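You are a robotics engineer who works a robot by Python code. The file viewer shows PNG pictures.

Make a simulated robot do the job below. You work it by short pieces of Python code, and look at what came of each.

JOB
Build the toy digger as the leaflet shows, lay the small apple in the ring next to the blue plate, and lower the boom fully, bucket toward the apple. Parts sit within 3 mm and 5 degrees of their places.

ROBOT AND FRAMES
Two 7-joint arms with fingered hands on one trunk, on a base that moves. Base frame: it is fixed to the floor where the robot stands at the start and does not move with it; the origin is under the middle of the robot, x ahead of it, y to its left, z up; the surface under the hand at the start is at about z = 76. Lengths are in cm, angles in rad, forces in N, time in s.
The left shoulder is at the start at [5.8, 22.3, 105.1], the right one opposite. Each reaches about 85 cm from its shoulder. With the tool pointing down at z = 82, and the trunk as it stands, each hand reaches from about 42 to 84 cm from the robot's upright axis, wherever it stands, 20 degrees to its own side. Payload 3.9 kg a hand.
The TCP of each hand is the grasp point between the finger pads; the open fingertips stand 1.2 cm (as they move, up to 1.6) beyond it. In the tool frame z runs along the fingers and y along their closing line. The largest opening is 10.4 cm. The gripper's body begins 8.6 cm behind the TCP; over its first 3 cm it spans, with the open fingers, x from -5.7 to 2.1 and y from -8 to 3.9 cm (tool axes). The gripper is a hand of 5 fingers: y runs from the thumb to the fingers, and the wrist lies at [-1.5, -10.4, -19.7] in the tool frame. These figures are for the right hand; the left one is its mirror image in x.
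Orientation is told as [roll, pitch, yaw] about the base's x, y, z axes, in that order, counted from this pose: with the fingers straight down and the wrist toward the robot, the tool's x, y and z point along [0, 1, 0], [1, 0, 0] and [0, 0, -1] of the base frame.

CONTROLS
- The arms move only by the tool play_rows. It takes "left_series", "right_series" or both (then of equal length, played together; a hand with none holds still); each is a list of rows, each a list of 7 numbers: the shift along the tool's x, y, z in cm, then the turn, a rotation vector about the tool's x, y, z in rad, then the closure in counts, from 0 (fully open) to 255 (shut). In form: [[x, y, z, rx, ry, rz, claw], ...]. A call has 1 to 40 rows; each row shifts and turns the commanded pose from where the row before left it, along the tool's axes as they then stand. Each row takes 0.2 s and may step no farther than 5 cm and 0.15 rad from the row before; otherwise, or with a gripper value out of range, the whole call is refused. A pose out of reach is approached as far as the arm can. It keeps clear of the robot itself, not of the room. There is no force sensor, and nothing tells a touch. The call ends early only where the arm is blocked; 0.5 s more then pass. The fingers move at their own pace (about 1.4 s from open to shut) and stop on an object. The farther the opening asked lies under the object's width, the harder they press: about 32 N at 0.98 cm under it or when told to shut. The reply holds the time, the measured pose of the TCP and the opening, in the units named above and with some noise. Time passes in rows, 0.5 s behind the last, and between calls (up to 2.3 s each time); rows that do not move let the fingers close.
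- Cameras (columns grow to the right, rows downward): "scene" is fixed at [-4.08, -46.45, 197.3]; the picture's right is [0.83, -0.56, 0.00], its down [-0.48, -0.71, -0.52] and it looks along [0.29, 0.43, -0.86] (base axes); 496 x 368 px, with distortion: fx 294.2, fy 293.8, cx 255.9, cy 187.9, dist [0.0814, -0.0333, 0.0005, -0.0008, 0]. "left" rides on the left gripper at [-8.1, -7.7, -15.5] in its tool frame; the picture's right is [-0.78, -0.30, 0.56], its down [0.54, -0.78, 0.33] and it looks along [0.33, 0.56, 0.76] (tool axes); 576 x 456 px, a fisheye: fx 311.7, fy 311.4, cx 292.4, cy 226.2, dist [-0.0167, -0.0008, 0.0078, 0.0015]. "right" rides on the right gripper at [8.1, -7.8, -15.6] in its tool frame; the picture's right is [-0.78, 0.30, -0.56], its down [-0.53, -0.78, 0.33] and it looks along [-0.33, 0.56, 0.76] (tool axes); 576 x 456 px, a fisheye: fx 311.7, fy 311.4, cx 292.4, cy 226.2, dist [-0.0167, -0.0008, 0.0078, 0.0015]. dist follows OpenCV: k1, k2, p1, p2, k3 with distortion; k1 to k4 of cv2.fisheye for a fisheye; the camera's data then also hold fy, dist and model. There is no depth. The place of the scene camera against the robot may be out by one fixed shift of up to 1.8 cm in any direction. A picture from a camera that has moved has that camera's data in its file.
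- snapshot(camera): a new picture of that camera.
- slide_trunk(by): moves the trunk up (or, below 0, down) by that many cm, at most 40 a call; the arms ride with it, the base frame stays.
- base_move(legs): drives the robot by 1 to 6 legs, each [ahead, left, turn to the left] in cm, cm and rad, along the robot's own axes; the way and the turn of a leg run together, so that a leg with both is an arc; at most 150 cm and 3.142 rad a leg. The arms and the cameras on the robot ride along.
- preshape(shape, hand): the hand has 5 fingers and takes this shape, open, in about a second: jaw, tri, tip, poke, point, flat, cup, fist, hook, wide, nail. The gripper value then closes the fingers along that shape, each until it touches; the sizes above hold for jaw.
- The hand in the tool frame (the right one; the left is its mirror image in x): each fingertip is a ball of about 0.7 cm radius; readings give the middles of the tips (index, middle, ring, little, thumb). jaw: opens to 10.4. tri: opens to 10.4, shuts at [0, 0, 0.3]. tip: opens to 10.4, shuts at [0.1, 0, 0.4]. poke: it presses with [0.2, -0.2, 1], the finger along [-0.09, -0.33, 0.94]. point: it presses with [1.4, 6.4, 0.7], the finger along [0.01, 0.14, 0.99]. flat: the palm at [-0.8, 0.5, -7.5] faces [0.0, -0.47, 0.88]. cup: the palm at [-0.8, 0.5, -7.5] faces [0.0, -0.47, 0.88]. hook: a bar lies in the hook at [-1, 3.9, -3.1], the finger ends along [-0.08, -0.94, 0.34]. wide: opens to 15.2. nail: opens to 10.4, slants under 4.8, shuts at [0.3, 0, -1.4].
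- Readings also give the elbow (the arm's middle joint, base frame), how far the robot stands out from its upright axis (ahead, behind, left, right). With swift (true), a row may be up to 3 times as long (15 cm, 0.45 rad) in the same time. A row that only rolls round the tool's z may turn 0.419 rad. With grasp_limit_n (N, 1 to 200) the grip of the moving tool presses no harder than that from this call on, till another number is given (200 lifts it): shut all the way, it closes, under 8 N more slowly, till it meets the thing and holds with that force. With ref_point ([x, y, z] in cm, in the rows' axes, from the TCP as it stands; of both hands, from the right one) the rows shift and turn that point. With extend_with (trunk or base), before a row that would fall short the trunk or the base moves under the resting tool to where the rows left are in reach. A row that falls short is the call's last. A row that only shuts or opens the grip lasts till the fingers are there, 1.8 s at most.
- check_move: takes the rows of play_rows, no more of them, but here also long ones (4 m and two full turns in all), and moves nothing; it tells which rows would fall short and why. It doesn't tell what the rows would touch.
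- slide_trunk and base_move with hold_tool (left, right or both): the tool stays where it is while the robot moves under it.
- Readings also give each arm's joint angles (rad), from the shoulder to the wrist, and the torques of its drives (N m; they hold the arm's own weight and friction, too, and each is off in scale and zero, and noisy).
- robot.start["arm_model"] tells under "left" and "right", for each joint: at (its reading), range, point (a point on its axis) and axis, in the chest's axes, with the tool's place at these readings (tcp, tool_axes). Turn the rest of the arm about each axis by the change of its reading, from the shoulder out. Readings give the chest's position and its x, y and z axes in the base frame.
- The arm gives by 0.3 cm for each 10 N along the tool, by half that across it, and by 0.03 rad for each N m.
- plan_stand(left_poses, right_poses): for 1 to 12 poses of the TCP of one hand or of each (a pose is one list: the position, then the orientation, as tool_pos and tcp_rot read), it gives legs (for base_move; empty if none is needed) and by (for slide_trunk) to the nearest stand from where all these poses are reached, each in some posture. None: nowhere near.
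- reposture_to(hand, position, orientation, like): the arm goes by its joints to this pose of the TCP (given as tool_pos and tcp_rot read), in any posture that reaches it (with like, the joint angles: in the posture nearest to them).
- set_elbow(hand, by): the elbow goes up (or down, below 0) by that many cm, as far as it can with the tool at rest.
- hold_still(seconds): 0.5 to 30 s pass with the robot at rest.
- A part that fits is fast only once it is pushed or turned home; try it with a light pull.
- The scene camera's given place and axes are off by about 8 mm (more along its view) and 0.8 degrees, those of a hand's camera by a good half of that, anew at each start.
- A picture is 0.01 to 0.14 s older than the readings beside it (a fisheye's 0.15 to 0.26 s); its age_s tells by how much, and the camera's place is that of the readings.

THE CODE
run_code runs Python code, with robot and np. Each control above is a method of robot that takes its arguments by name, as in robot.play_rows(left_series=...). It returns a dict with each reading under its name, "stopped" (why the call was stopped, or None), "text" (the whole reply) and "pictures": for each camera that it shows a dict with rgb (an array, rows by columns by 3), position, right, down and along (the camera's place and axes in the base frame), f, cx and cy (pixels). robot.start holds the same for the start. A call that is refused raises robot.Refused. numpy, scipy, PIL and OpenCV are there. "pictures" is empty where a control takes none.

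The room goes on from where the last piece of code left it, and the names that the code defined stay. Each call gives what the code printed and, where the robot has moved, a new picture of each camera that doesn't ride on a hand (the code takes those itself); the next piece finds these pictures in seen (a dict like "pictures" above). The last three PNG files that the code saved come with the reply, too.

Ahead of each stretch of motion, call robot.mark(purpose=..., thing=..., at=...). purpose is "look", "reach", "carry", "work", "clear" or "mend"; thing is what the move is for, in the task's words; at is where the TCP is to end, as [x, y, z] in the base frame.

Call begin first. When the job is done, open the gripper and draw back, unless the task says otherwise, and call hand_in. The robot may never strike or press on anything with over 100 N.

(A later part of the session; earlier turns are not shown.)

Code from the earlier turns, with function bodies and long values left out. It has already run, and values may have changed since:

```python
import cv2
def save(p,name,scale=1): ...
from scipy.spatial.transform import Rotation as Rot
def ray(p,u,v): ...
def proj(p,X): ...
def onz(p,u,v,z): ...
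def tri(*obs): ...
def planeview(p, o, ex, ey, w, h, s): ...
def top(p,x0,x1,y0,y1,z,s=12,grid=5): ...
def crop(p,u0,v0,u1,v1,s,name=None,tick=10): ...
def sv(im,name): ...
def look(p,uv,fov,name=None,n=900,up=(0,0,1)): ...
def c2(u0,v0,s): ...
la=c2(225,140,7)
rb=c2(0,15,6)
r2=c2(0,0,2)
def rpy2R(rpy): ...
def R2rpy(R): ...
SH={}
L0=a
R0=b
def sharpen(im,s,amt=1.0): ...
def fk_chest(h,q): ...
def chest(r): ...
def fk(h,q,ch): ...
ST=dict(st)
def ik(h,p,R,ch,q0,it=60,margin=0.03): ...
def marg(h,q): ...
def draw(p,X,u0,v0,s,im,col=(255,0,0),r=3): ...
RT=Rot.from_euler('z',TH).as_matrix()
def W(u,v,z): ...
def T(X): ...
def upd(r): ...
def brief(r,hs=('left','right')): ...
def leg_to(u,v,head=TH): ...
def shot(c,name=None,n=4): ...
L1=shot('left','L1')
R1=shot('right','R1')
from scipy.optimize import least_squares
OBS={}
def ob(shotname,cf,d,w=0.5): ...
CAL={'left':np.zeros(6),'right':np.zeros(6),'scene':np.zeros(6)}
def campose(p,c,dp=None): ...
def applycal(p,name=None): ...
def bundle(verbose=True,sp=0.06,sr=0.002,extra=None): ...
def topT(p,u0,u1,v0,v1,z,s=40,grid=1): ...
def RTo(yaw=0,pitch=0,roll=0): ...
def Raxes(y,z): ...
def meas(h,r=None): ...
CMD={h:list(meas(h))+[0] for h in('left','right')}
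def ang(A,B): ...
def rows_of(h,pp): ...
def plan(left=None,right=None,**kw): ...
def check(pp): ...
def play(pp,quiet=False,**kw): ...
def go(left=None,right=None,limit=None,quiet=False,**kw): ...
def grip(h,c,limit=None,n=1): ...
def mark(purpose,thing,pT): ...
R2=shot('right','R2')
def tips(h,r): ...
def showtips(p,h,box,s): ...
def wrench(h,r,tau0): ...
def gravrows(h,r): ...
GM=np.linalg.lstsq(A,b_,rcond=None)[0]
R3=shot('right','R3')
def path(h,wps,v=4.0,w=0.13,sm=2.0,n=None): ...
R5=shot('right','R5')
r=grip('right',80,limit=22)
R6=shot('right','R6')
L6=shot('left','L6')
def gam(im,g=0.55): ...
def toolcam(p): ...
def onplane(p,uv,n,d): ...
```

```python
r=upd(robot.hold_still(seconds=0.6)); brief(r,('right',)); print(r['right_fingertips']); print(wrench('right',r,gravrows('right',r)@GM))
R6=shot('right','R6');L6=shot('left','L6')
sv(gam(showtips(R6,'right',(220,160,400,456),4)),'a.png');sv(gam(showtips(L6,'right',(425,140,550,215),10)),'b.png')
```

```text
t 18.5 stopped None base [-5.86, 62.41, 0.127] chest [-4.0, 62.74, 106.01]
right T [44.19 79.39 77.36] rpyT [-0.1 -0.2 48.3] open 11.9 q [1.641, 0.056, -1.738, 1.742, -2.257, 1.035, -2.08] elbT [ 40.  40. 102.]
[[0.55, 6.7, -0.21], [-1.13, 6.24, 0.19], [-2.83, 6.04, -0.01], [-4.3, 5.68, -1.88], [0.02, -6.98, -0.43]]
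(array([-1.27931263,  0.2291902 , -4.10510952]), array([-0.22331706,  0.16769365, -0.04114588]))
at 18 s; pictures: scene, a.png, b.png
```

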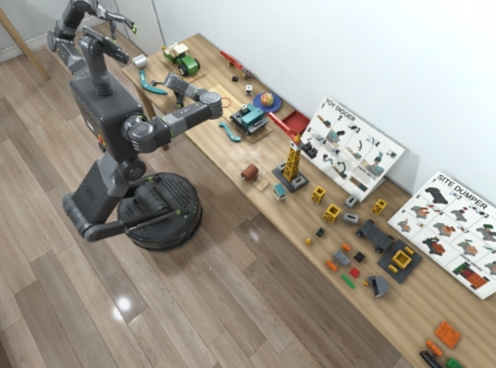

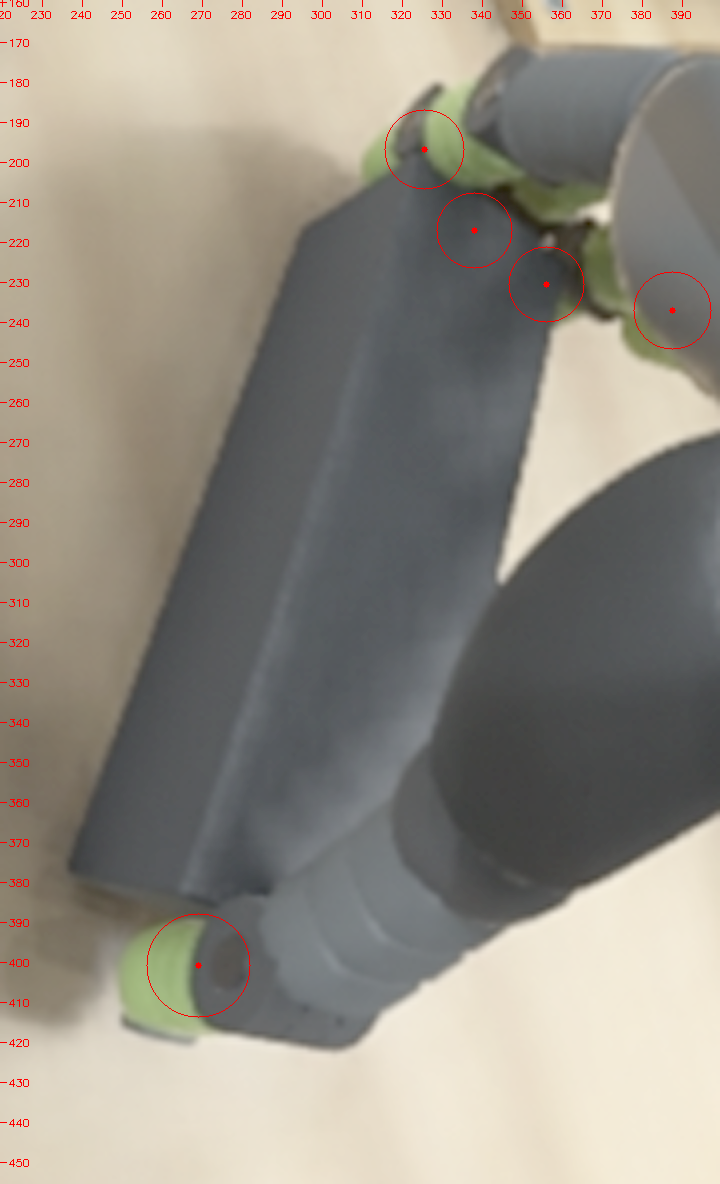

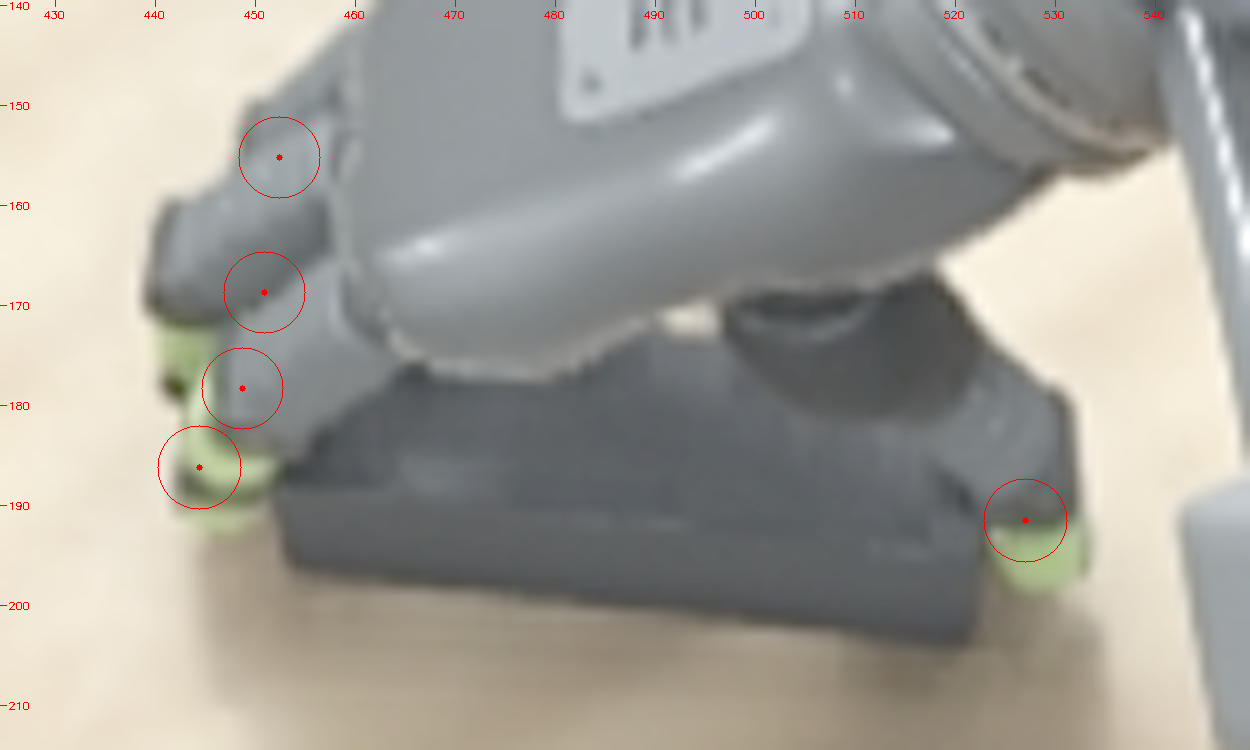

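```python
p0=CMD['right'][0].copy()
mark('carry','counterweight',[60.9,32.4,83.5])
r=go(right=[dict(p=p0,c=90,t=2),dict(p=p0+[0,0,3],v=0.8)],limit=25); print(r['right_fingertips']); print(wrench('right',r,gravrows('right',r)@GM))
R7=shot('right','R7');L7=shot('left','L7')
sv(gam(showtips(R7,'right',(220,160,400,456),4)),'a.png');sv(gam(showtips(L7,'right',(425,130,550,215),10)),'b.png')
```

```text
t 20.6 stopped None base [-5.86, 62.41, 0.127] chest [-3.98, 62.75, 106.01]
right T [44.17 79.22 80.2 ] rpyT [-0.1  0.2 48.2] open 11.26 q [1.693, 0.063, -1.698, 1.763, -2.189, 1.068, -2.098] elbT [ 40.  40. 104.]
  err [ 0.02  0.02 -0.  ] [-0.17  0.07  0.03] tq [14.82, -0.97, 7.35, 0.06, -0.71, -0.39, -0.09]
[[0.52, 6.76, -0.11], [-1.13, 6.21, 0.3], [-2.89, 5.76, -0.06], [-4.25, 5.31, -1.68], [0.05, -6.52, -0.2]]
(array([-1.53315845, -2.59208796,  0.42688789]), array([-0.41840779,  0.25731174, -0.069718  ]))
at 21 s; pictures: scene, a.png, b.png
```

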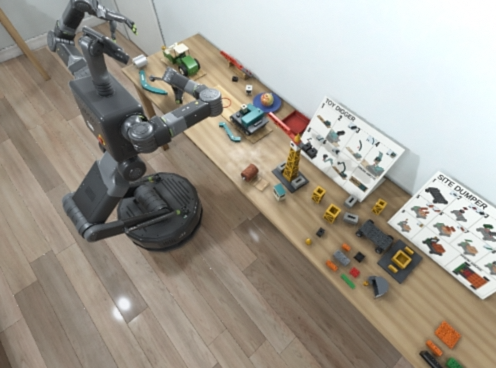

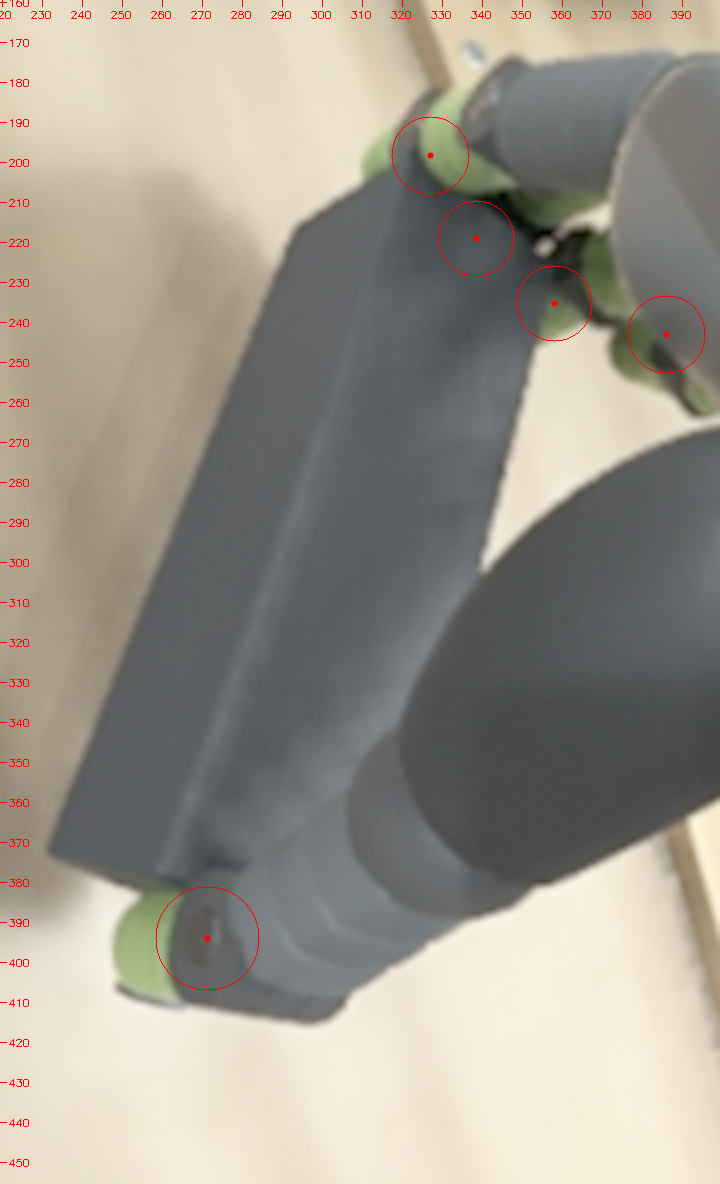

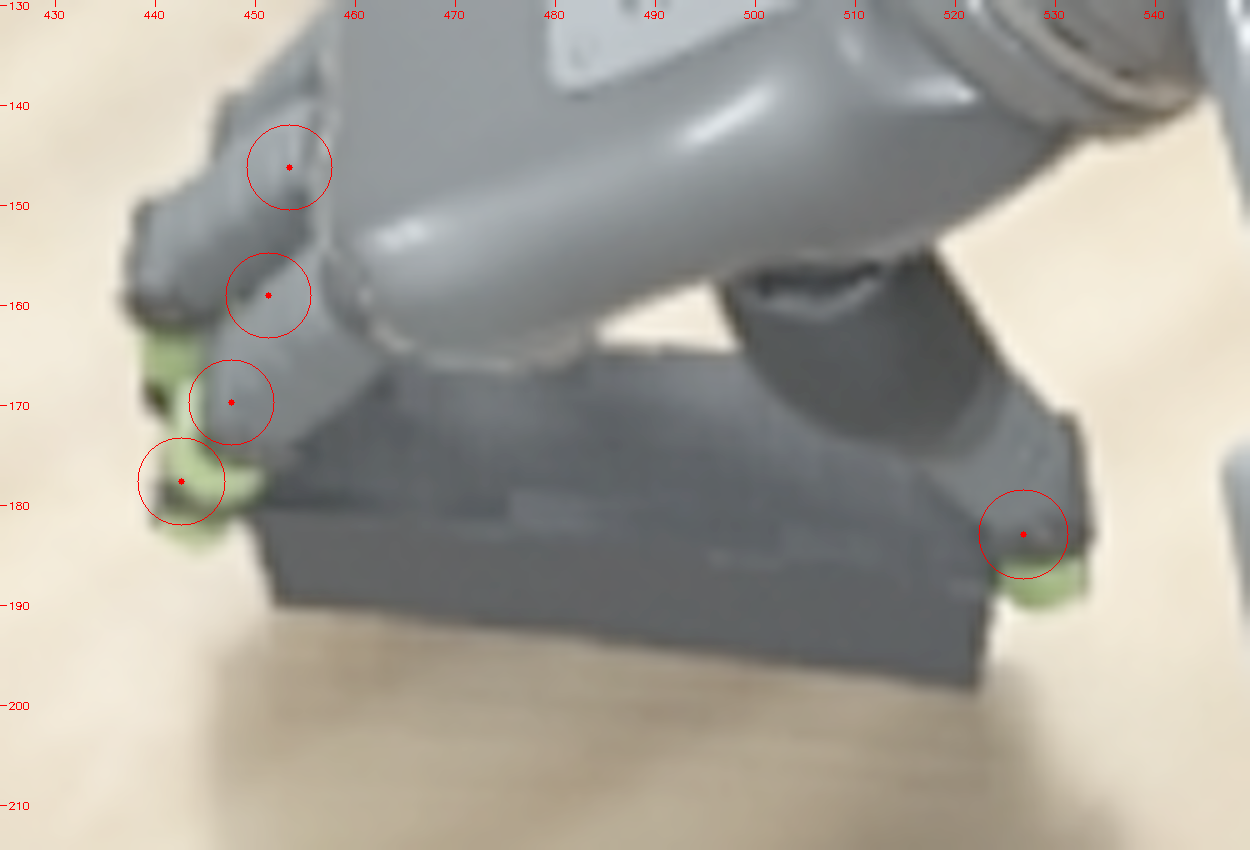

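```python
p0=CMD['right'][0].copy()
pp=plan(right=[dict(p=p0+[1,-3,11],v=3.5),dict(p=[58,42,94],R=RTo(5)),dict(p=[60.9,32.4,89.5],R=RTo(0),v=3)],sm=3)
check(pp)
def simq(h,pp_):
    q=np.array(ST[h+'_joint angles']);ch=chest(ST);out=[]
    for p,R,c in pp_:
        q,e=ik(h,RT@p,RT@R,ch,q); out.append((q,e,T(fk(h,q,ch)[2][3])))
    return out
for q,e,el in simq('right',pp['right'])[::3]: print(q.round(2),round(e,3),el.round(0))
```

```text
[20] every row is in reach
right fingertips at the last pose, as now bent (base frame): [[63.1, 41.1, 89.7], [62.8, 39.3, 89.3], [62.5, 37.6, 89.6], [62.3, 36.1, 91.3], [50.0, 38.9, 89.8]]
[ 1.7   0.07 -1.69  1.76 -2.18  1.07 -2.1 ] 0.0 [ 40.  40. 104.]
[ 1.82  0.14 -1.59  1.81 -2.    1.13 -2.18] 0.0 [ 40.  38. 108.]
[ 1.89  0.35 -1.54  1.91 -1.93  1.2  -2.16] 0.0 [ 39.  31. 110.]
[ 1.91  0.61 -1.55  1.97 -1.92  1.25 -2.14] 0.0 [ 35.  23. 110.]
[ 1.92  0.82 -1.56  1.93 -1.91  1.28 -2.18] 0.0 [ 31.  18. 110.]
[ 1.9   0.96 -1.58  1.83 -1.93  1.24 -2.26] 0.0 [ 28.  15. 109.]
[ 1.85  1.03 -1.6   1.74 -1.94  1.15 -2.35] 0.0 [ 26.  13. 107.]
at 21 s; pictures: scene
```

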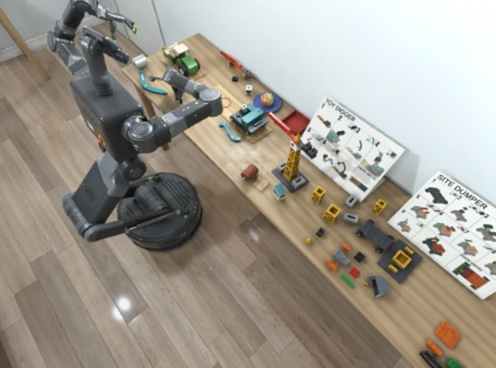

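```python
r=play(pp); print(r['right_fingertips'])
R8=shot('right','R8');S8=shot('scene','S8')
save(R8,'a.png',2);crop(S8,200,70,330,190,8,'b.png')
```

```text
t 25.6 stopped None base [-5.86, 62.41, 0.127] chest [-3.67, 62.47, 105.8]
right T [60.9  32.59 89.61] rpyT [-0.3  0.   0.2] open 11.34 q [1.848, 1.04, -1.578, 1.74, -1.944, 1.162, -2.365] elbT [ 26.  13. 107.]
  err [-0.    0.19  0.11] [-0.34 -0.    0.16] tq [13.26, -2.27, 7.25, -0.22, -0.63, -0.6, -0.05]
[[0.56, 6.39, -0.11], [-1.13, 6.05, 0.31], [-2.89, 5.76, -0.06], [-4.33, 5.4, -1.71], [0.13, -6.46, -0.12]]
at 26 s; pictures: scene, a.png, b.png
```

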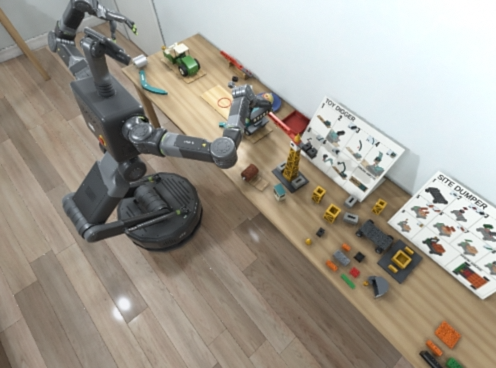

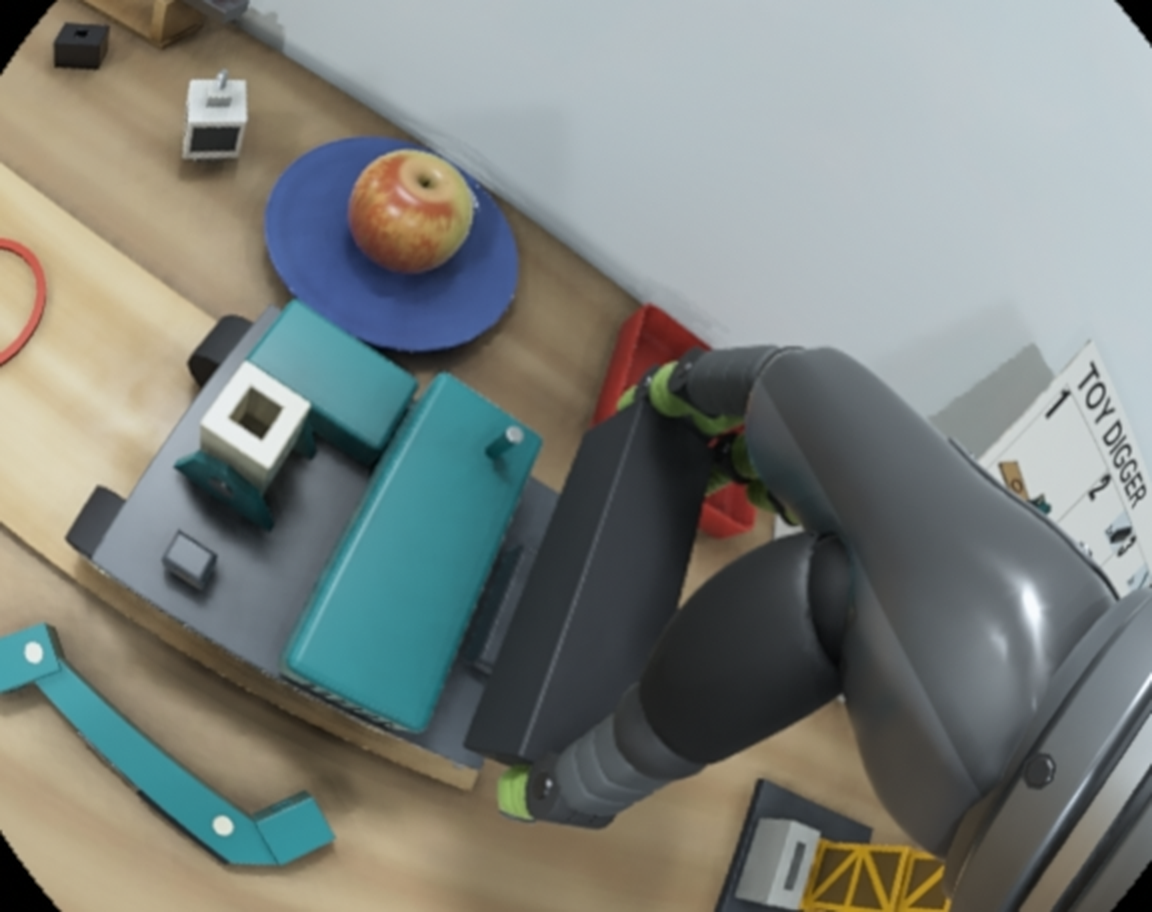

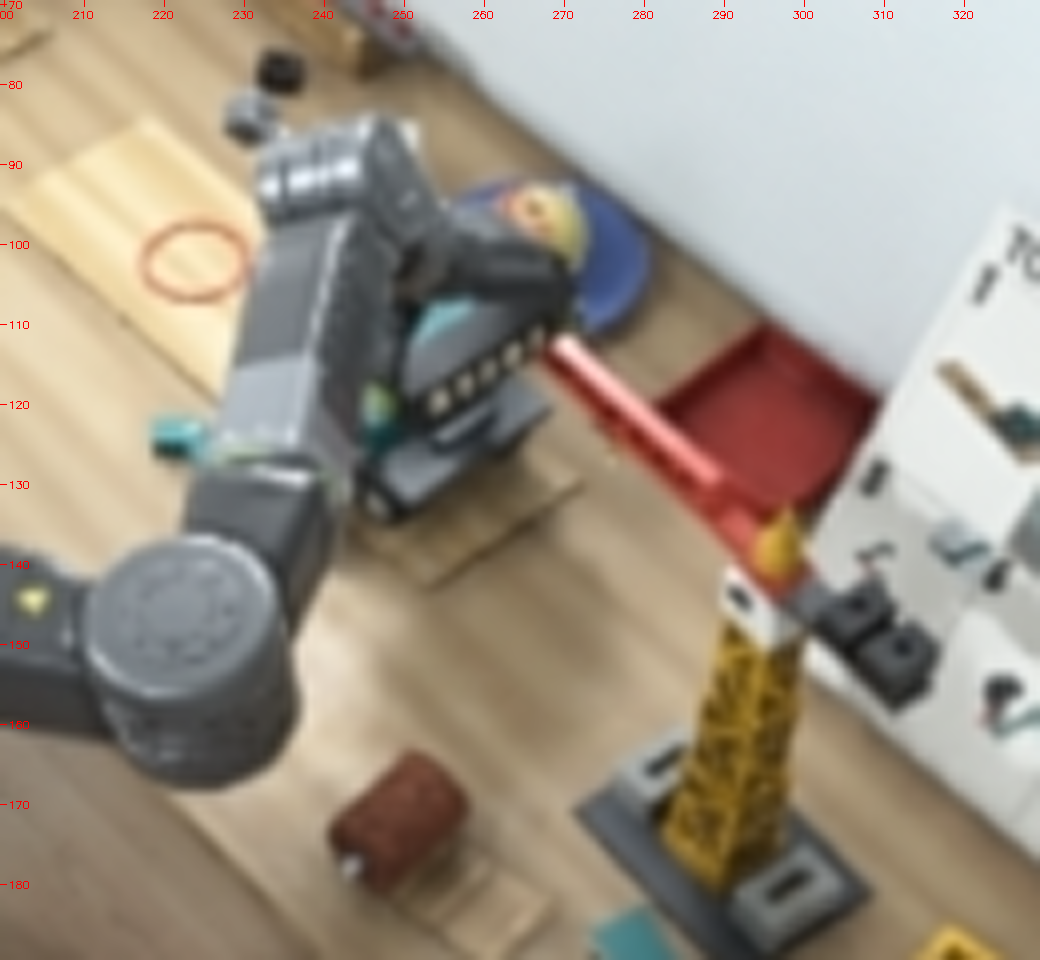

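```python
R8=shot('right','R8')
crop(R8,25,140,185,320,7,'a.png')
sv(gam(crop(R8,190,175,370,420,5),0.6),'b.png')
crop(R8,0,295,180,445,7,'c.png')
```

```text
at 26 s; pictures: a.png, b.png, c.png
```

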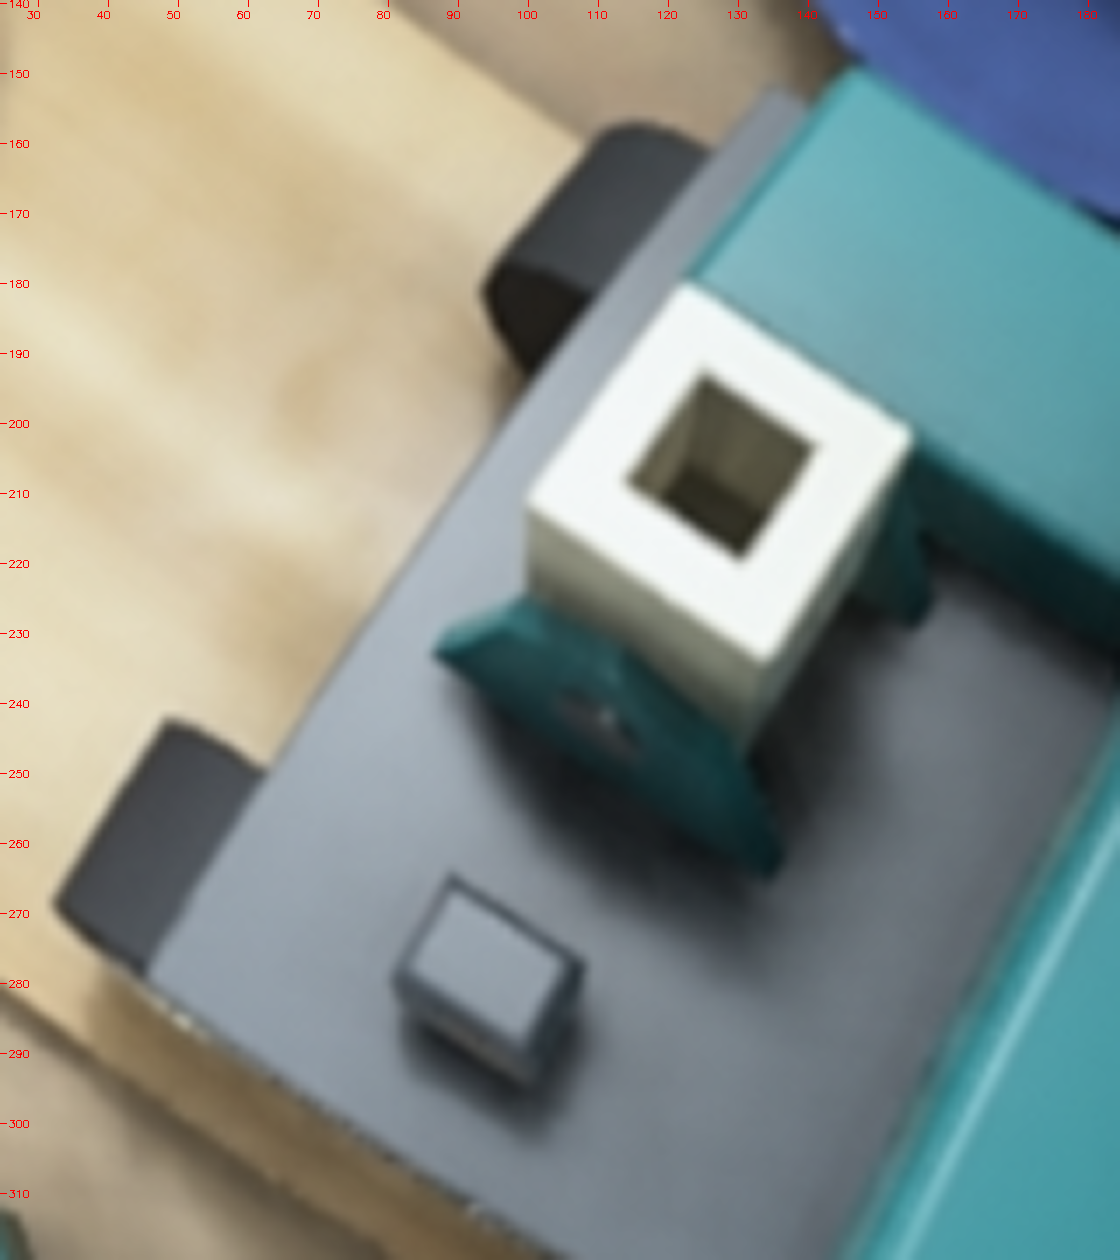

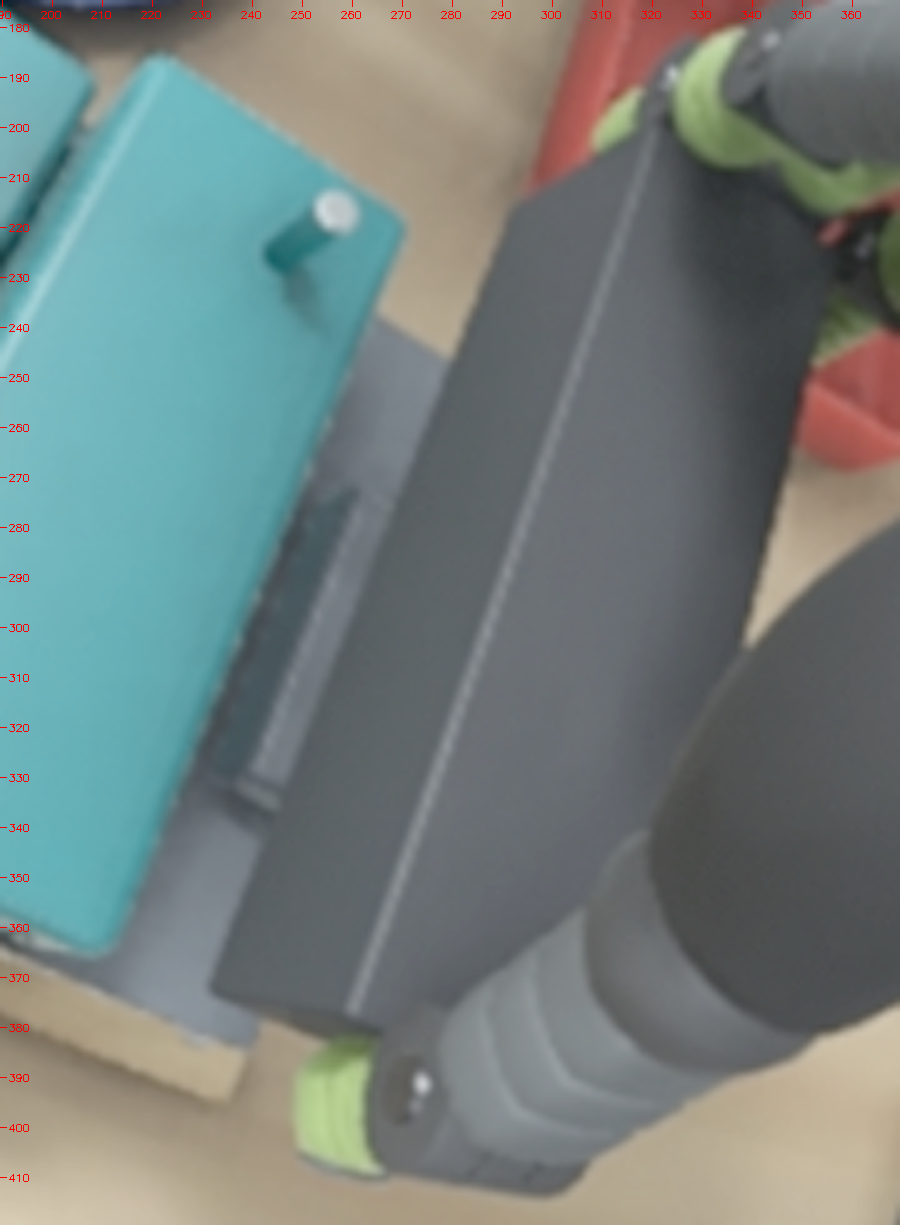

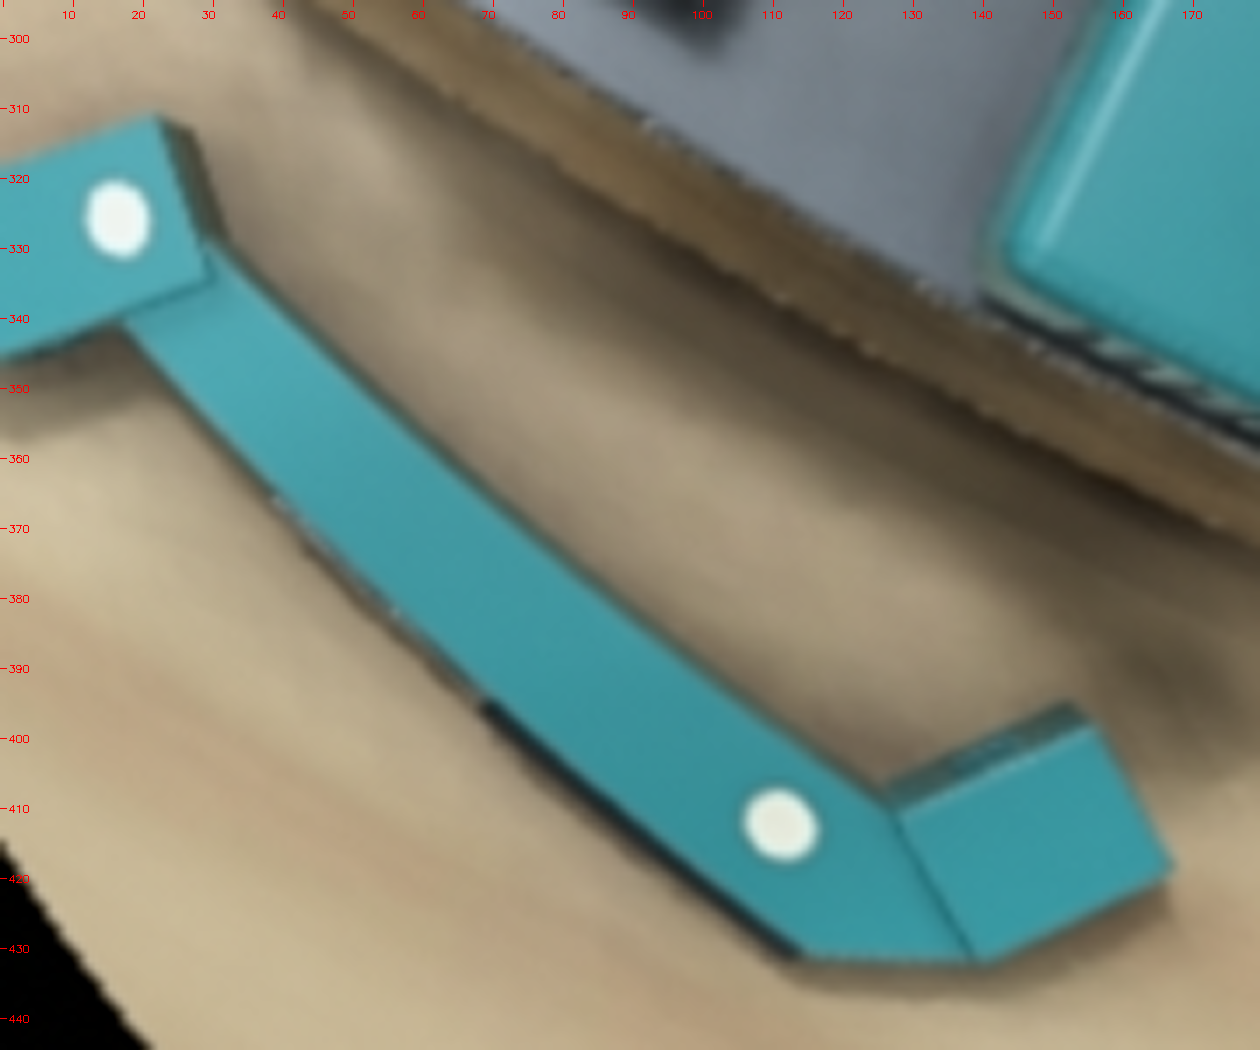

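```python
a8=c2(25,140,7);b8=c2(190,175,5);c8=c2(0,295,7)
ob('R8',a8,{'deck near front':(147,975),'deck far front':(777,86),'sock1':(527,498),'sock2':(687,277),'sock3':(916,433),'sock4':(763,660),'hole1':(624,481),'hole2':(703,369),'hole3':(820,446),'hole4':(742,563),'peg':(485,968),'cheek1':(433,652),'cheek2':(775,880)})
ob('R8',b8,{'exhaust':(336,212),'deck near rear':(247,1050)})
OBS['deck near rear']['R8']=(*OBS['deck near rear']['R8'][:2],1.2)
ob('R8',c8,{'stick dot2':(118,218),'stick dot1':(781,824),'stick e1':(1097,724),'stick e2':(1177,872),'stick e3':(159,116)})
ob('R8',r2,{'stem':(426,182),'blk hole':(81,33)},0.7)
ob('R1',c2(0,130,5),{'blk hole':(1173,111)})
ob('L0',la,{'stick e1':(871,770),'stick e2':(951,772),'stick e3':(457,1060),'deck near front':(352,885),'peg':(383,727),'cheek1':(313,728),'cheek2':(432,631)})
ob('L1',c2(420,0,7),{'deck far front':(727,88),'deck near front':(1056,303),'sock2':(882,14),'sock1':(958,48),'sock4':(990,22),'cheek1':(955,197)},0.7)
ob('R1',c2(265,170,5),{'deck near front':(270,765),'deck far front':(350,457),'cheek1':(325,652)},0.8)
ob('R0',rb,{'rib':(238,592)});ob('L0',c2(280,155,14),{'rib':(532,447)})
bundle()
```

```text
left [ 0.1981 -0.2238 -1.0492 -0.0012  0.0002 -0.0057] +- [0.2005 0.1707 0.2128 0.0029 0.0029 0.0021]
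right [-0.5149 -0.1625  0.6944  0.0017 -0.0061  0.0071] +- [0.1832 0.163  0.2092 0.0027 0.0024 0.002 ]
scene [-0.  0.  0. -0. -0.  0.] +- [1.5   1.5   1.5   0.012 0.012 0.012]
screw far [66.75 29.42 76.39] {'L0': 0.0, 'R0': 0.0}
screw near [55.22 29.35 76.23] {'L0': 0.3, 'R0': 0.3}
deck far rear [66.97 30.74 82.11] {'L0': 0.1, 'R0': 0.1}
deck near rear [54.72 30.63 82.02] {'L0': 0.2, 'R0': 0.2, 'R8': 0.3}
exhaust [64.8  36.16 87.37] {'L0': 0.0, 'R0': 0.1, 'R8': 0.0}
stem [78.52 45.13 81.89] {'L0': 0.3, 'R0': 0.1, 'R8': 0.1}
apple c [78.6  44.98 79.39] {'L0': 0.3, 'R0': 0.2}
hub [54.72 34.18 78.46] {'L0': 0.3, 'R0': 0.2}
cab roof a [41.7  -0.12 81.49] {'L0': 0.2, 'R1': 2.3, 'R0': 0.4}
cab roof b [45.08 -0.94 81.55] {'L0': 0.2, 'R1': 0.1, 'R0': 0.1}
cab roof c [43.61 -6.25 81.72] {'L0': 0.5, 'R1': 1.2, 'R0': 0.2}
cab roof d [40.27 -5.42 81.56] {'L0': 0.2, 'R1': 0.4, 'R0': 0.1}
hubF [54.59 46.91 78.73] {'L0': 0.4, 'L1': 0.1, 'R1': 0.3}
stick dot2 [50.2  47.92 77.8 ] {'L0': 0.1, 'R1': 0.2, 'R8': 0.1}
stick dot1 [48.02 38.1  77.64] {'L0': 0.2, 'R8': 0.1}
pin [58.84 43.6  84.28] {'L0': 0.4, 'L1': 0.4}
crane b1 [49.43  9.15 75.99] {'L0': 0.6, 'R1': 0.4, 'R0': 0.3}
crane b2 [60.26  8.34 76.06] {'L0': 0.2, 'R1': 0.5, 'R0': 0.4}
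crane b3 [48.18 -6.34 76.17] {'L0': 0.3, 'R1': 0.6, 'R0': 0.1}
slot1 [54.68  6.63 79.07] {'L0': 0.2, 'R0': 0.1}
cw1 [48.41 78.68 79.13] {'L0': 0.5, 'L1': 0.3, 'R1': 0.2, 'R2': 0.1}
cw2 [46.03 80.87 79.05] {'L0': 0.3, 'L1': 0.3, 'R1': 0.2, 'R2': 0.1}
cw3 [38.3  72.38 79.07] {'L0': 0.2, 'L1': 0.2, 'R1': 0.3, 'R2': 0.2}
cw4 [40.71 70.17 79.11] {'L0': 0.5, 'L1': 0.1, 'R1': 0.4, 'R2': 0.2}
screwFN [54.8  73.77 76.69] {'L0': 0.1, 'L1': 0.0, 'R1': 0.5, 'R2': 0.3}
boom dot [ 34.25 100.09  77.54] {'L0': 0.1, 'L1': 0.1, 'R2': 0.1}
cw3b [38.25 72.4  75.88] {'L0': 0.3, 'L1': 0.3, 'R2': 0.2}
screwFF [66.31 73.88 76.74] {'L1': 0.1, 'R1': 0.0}
ring [60.47 60.93 76.97] {'L1': 0.1, 'R1': 0.1}
rscrew1 [55.03 88.35 76.64] {'L1': 0.2, 'R1': 0.2, 'R2': 0.2}
rscrew2 [66.99 88.43 76.6 ] {'L1': 0.1, 'R1': 0.1}
rhub [55.31 94.05 79.96] {'L1': 0.1, 'R1': 0.1, 'R2': 0.0}
roof1 [64.19 96.28 89.64] {'L1': 0.3, 'R1': 0.6, 'R2': 0.2}
roof2 [ 64.25 102.61  89.63] {'L1': 0.2, 'R1': 0.7, 'R2': 0.1}
roof3 [ 57.59 102.49  89.6 ] {'L1': 0.7, 'R1': 0.7, 'R2': 0.3}
roof4 [57.46 96.17 89.65] {'L1': 0.4, 'R1': 0.4, 'R2': 0.4}
cw2b [45.99 80.81 75.62] {'R2': 0.3, 'L1': 0.6}
bo2 [34.39 94.11 77.46] {'R2': 0.0, 'L1': 0.0}
bo3 [32.54 99.45 77.71] {'R2': 0.3, 'L1': 0.4}
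bi1 [40.24 89.82 77.28] {'R2': 0.3, 'L1': 0.3, 'R1': 0.6}
bo1 [38.47 88.36 77.62] {'R2': 0.2, 'L1': 0.2, 'R1': 0.9}
bi2 [36.23 97.44 77.45] {'R2': 0.1, 'L1': 0.2}
logo [ 36.36 107.11  77.51] {'R2': 0.2, 'L1': 0.2}
rscrew3 [ 54.88 114.79  76.68] {'L1': 0.1, 'R2': 0.1}
deck near front [54.61 46.52 82.18] {'R8': 0.1, 'L0': 0.2, 'L1': 1.2, 'R1': 1.4}
deck far front [66.79 46.52 82.32] {'R8': 0.1, 'L1': 0.5, 'R1': 0.9}
sock1 [59.42 44.83 86.8 ] {'R8': 0.0, 'L1': 0.2}
sock2 [62.01 44.89 86.67] {'R8': 0.0, 'L1': 0.2}
sock4 [59.58 42.39 86.37] {'R8': 0.2, 'L1': 2.0}
peg [56.4  43.33 83.9 ] {'R8': 0.3, 'L0': 0.8}
cheek1 [58.97 45.68 82.48] {'R8': 0.3, 'L0': 0.6, 'L1': 0.6, 'R1': 0.7}
cheek2 [59.   41.45 82.38] {'R8': 0.3, 'L0': 0.9}
stick e1 [50.89 35.15 77.76] {'R8': 0.0, 'L0': 0.1}
stick e2 [49.54 33.59 77.78] {'R8': 0.0, 'L0': 0.0}
stick e3 [51.48 48.09 77.69] {'R8': 0.1, 'L0': 0.3}
blk hole [77.48 71.98 78.1 ] {'R8': 0.5, 'R1': 0.4}
rib [60.96 32.67 83.1 ] {'R0': 0.7, 'L0': 0.8}
cost 51.14057238680322 n 131
at 26 s; pictures: none, as the robot has not moved
```

```python
from scipy.ndimage import map_coordinates
def sample(img,uv):
    return np.stack([map_coordinates(img[...,c],[uv[...,1],uv[...,0]],order=3,mode='nearest',prefilter=False) for c in range(3)],-1)
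from scipy.ndimage import spline_filter
def prep(p,g=1.0):
    key='spl%g'%g
    if key not in p: p[key]=np.stack([spline_filter(255*(p['rgb'][...,c]/255.)**g,3) for c in range(3)],-1)
    return p[key]
def edgefit(model,x0,sig,rads=(3,2,1.2),step=2.5,minc=2.0,g=1.0,show=None,pts_fn=None,verbose=True):
    # model(x) -> list of (picture, A, B, t0, t1), A,B in table frame
    x=np.array(x0,float);x0=x.copy();sig=np.array(sig,float)
    for rad in rads:
        M=[]
        for i,(p,A,B,t0,t1) in enumerate(model(x)):
            L=np.linalg.norm(proj(p,RT@(A+(B-A)*t1))-proj(p,RT@(A+(B-A)*t0))); n=max(2,int(L/step)); t=t0+(t1-t0)*(np.arange(n)+.5)/n
            X=A+(B-A)*t[:,None]; uv=proj(p,X@RT.T); tg=proj(p,(X+(B-A)*1e-3)@RT.T)-uv; tg/=np.linalg.norm(tg,axis=1,keepdims=True); nr=tg[:,::-1]*[1,-1]
            s=np.arange(-rad-.5,rad+.51,0.1); img=prep(p,g)
            prof=np.mean([sample(img,uv[:,None]+s[None,:,None]*nr[:,None]+k*tg[:,None]) for k in(-1,0,1)],0)
            gr=np.linalg.norm(prof[:,10:]-prof[:,:-10],axis=2); ss=s[5:-5]; j=gr.argmax(1)
            ok=(j>0)&(j<len(ss)-1)&(gr.max(1)>minc)&(uv[:,0]>2)&(uv[:,0]<p['rgb'].shape[1]-3)&(uv[:,1]>2)&(uv[:,1]<p['rgb'].shape[0]-3)
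            M.append((t[ok],(uv+ss[j][:,None]*nr)[ok],nr[ok]))
        def res(x,det=False):
            out=[]
            for (p,A,B,_,_),(t,q,nr) in zip(model(x),M):
                e=((proj(p,(A+(B-A)*t[:,None])@RT.T)-q)*nr).sum(1) if len(t) else np.zeros(0)
                out.append(e if det else e/0.4/(1+(e/0.5)**2)**0.25/max(1,len(t)/6)**0.5)
            if det: return out
            if pts_fn: out.append(pts_fn(x))
            return np.concatenate(out+[(x-x0)/sig])
        sol=least_squares(res,x,x_scale=sig);x=sol.x
    sd=np.sqrt(np.diag(np.linalg.pinv(sol.jac.T@sol.jac)))
    if verbose: print('x',x.round(3),'\nsd',sd.round(3),'\nedges',[(len(e),round(float(e.mean()),2),round(float(e.std()),2)) if len(e) else 0 for e in res(x,True)])
    if show:
        ims=[]
        for p,box,s in show:
            im=gam(crop(p,*box,s,tick=0),0.7).copy()
            for (pp_,A,B,t0,t1),(t,q,nr) in zip(model(x),M):
                if pp_ is p:
                    uv=(proj(p,(A+(B-A)*np.linspace(0,1,12)[:,None])@RT.T)-box[:2]+.5)*s-.5
                    cv2.polylines(im,[np.round(uv*8).astype(np.int32)],False,(255,0,0),1,cv2.LINE_AA,3)
                    for w_ in (q-box[:2]+.5)*s-.5: cv2.circle(im,(int(round(w_[0])),int(round(w_[1]))),1,(255,255,0),-1)
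            ims.append(im)
        H=max(i.shape[0] for i in ims); sv(np.hstack([np.pad(i,((0,H-i.shape[0]),(0,0),(0,0))) for i in ims]),'fit.png')
    return x
def rv(v): return Rot.from_rotvec(np.radians(v)).as_matrix()
def Rz(a): return rv([0,0,a])
def boxpt(c,R,d,s): return c+R@(np.array(s)*d/2)
# block axes: a long (away), b to the front (left), c up
def blk_edges(p,c,R,d,lst): return [(p,boxpt(c,R,d,a_),boxpt(c,R,d,b_),t0,t1) for a_,b_,t0,t1 in lst]
EF=[((-1,1,-1),(1,1,-1),.05,.95),((-1,1,1),(1,1,1),.05,.9),((-1,-1,1),(1,-1,1),.05,.95),((1,1,1),(1,-1,1),.1,.9),((1,1,1),(1,1,-1),.1,.9),((-1,1,1),(-1,-1,1),.1,.9),((-1,1,1),(-1,1,-1),.1,.9)]
def m(x):
    c=x[:3];R=Rz(x[3]);d=x[4:7]
    return blk_edges(R2,c,R,d,EF)+blk_edges(L1,c,R,d,EF[:4]+EF[5:6])+blk_edges(R1,c,R,d,[EF[1],EF[2],EF[3],EF[5]])
xb=edgefit(m,[43.35,75.53,77.43,47.7,11.5,3.25,3.3],[1,1,1,2,.5,.5,.5],show=[(R2,(180,220,300,390),5),(L1,(460,150,555,210),6)])
```

```text
x [43.404 75.503 77.313 47.653 11.543  3.295  3.455] 
sd [0.019 0.008 0.045 0.116 0.024 0.017 0.053] 
edges [(45, -0.13, 0.11), (48, 0.04, 0.13), (48, 0.12, 0.14), (11, 0.25, 0.07), (6, -0.09, 0.09), (9, -0.25, 0.09), (4, -0.59, 0.14), (24, 0.17, 0.21), (24, -0.02, 0.16), (25, 0.04, 0.18), (5, -0.24, 0.1), (6, 0.07, 0.09), (29, -0.2, 0.12), (30, -0.25, 0.09), (7, -0.27, 0.05), (7, -0.21, 0.6)]
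at 26 s; pictures: fit.png
```

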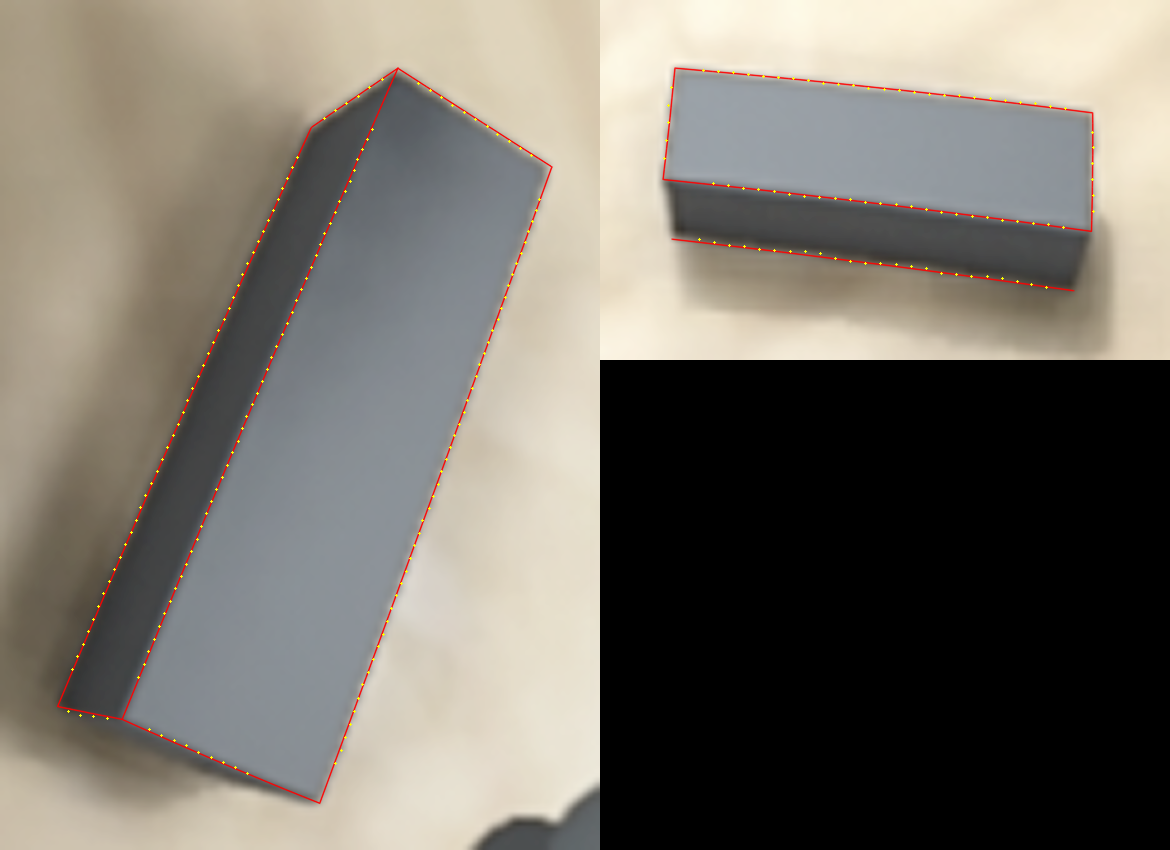

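```python
DB=np.array([11.53,3.28,3.32])
def ptres(p,X,uv,s=0.7): return (proj(p,RT@X)-np.array(uv))/s
def fitblk(p,x0,pts_,show):
    def m(x):
        return blk_edges(p,x[:3],rv(x[3:6]),DB,[((-1,1,-1),(1,1,-1),.03,.97),((-1,-1,1),(1,-1,1),.4,.75),((1,1,1),(1,1,-1),.25,.95),((-1,1,1),(-1,1,-1),.1,.9),((-1,1,-1),(-1,-1,-1),.05,.35)])
    def pf(x): return np.concatenate([ptres(p,boxpt(x[:3],rv(x[3:6]),DB,s),uv,w_) for s,uv,w_ in pts_])
    x=least_squares(lambda x:np.r_[pf(x),(x-x0)/[1,1,1,5,5,5]],x0).x
    x=edgefit(m,x,[1,1,1,5,5,5],pts_fn=pf,show=show,g=0.7); print(pf(x).round(1)); return x
xb=fitblk(R8,np.array([60.8,32.6,89.5,0,0,0]),[((-1,1,1),b8(352,1014),.5),((1,1,1),b8(659,115),.7),((-1,1,-1),b8(209,991),.5),((1,1,-1),b8(513,207),.5)],[(R8,(215,175,370,400),5)])
sv(gam(topT(R8,53,69,28,38,83.45,70,0.5),0.6),'a.png')
sv(np.hstack([gam(topT(p,56,66,30,36,83.45,100,0.5),0.7) for p in (L0,R0)]),'b.png')
```

```text
x [60.588 32.304 89.39   1.043  1.12  -0.486] 
sd [0.009 0.017 0.032 0.39  0.242 0.126] 
edges [(63, -0.09, 0.14), (21, -0.06, 0.25), (9, 0.0, 0.19), (5, 0.0, 0.55), (6, 0.08, 0.09)]
[-0.1 -0.5  0.2 -0.5 -1.3  0.3 -0.9  0.4]
at 26 s; pictures: fit.png, a.png, b.png
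```

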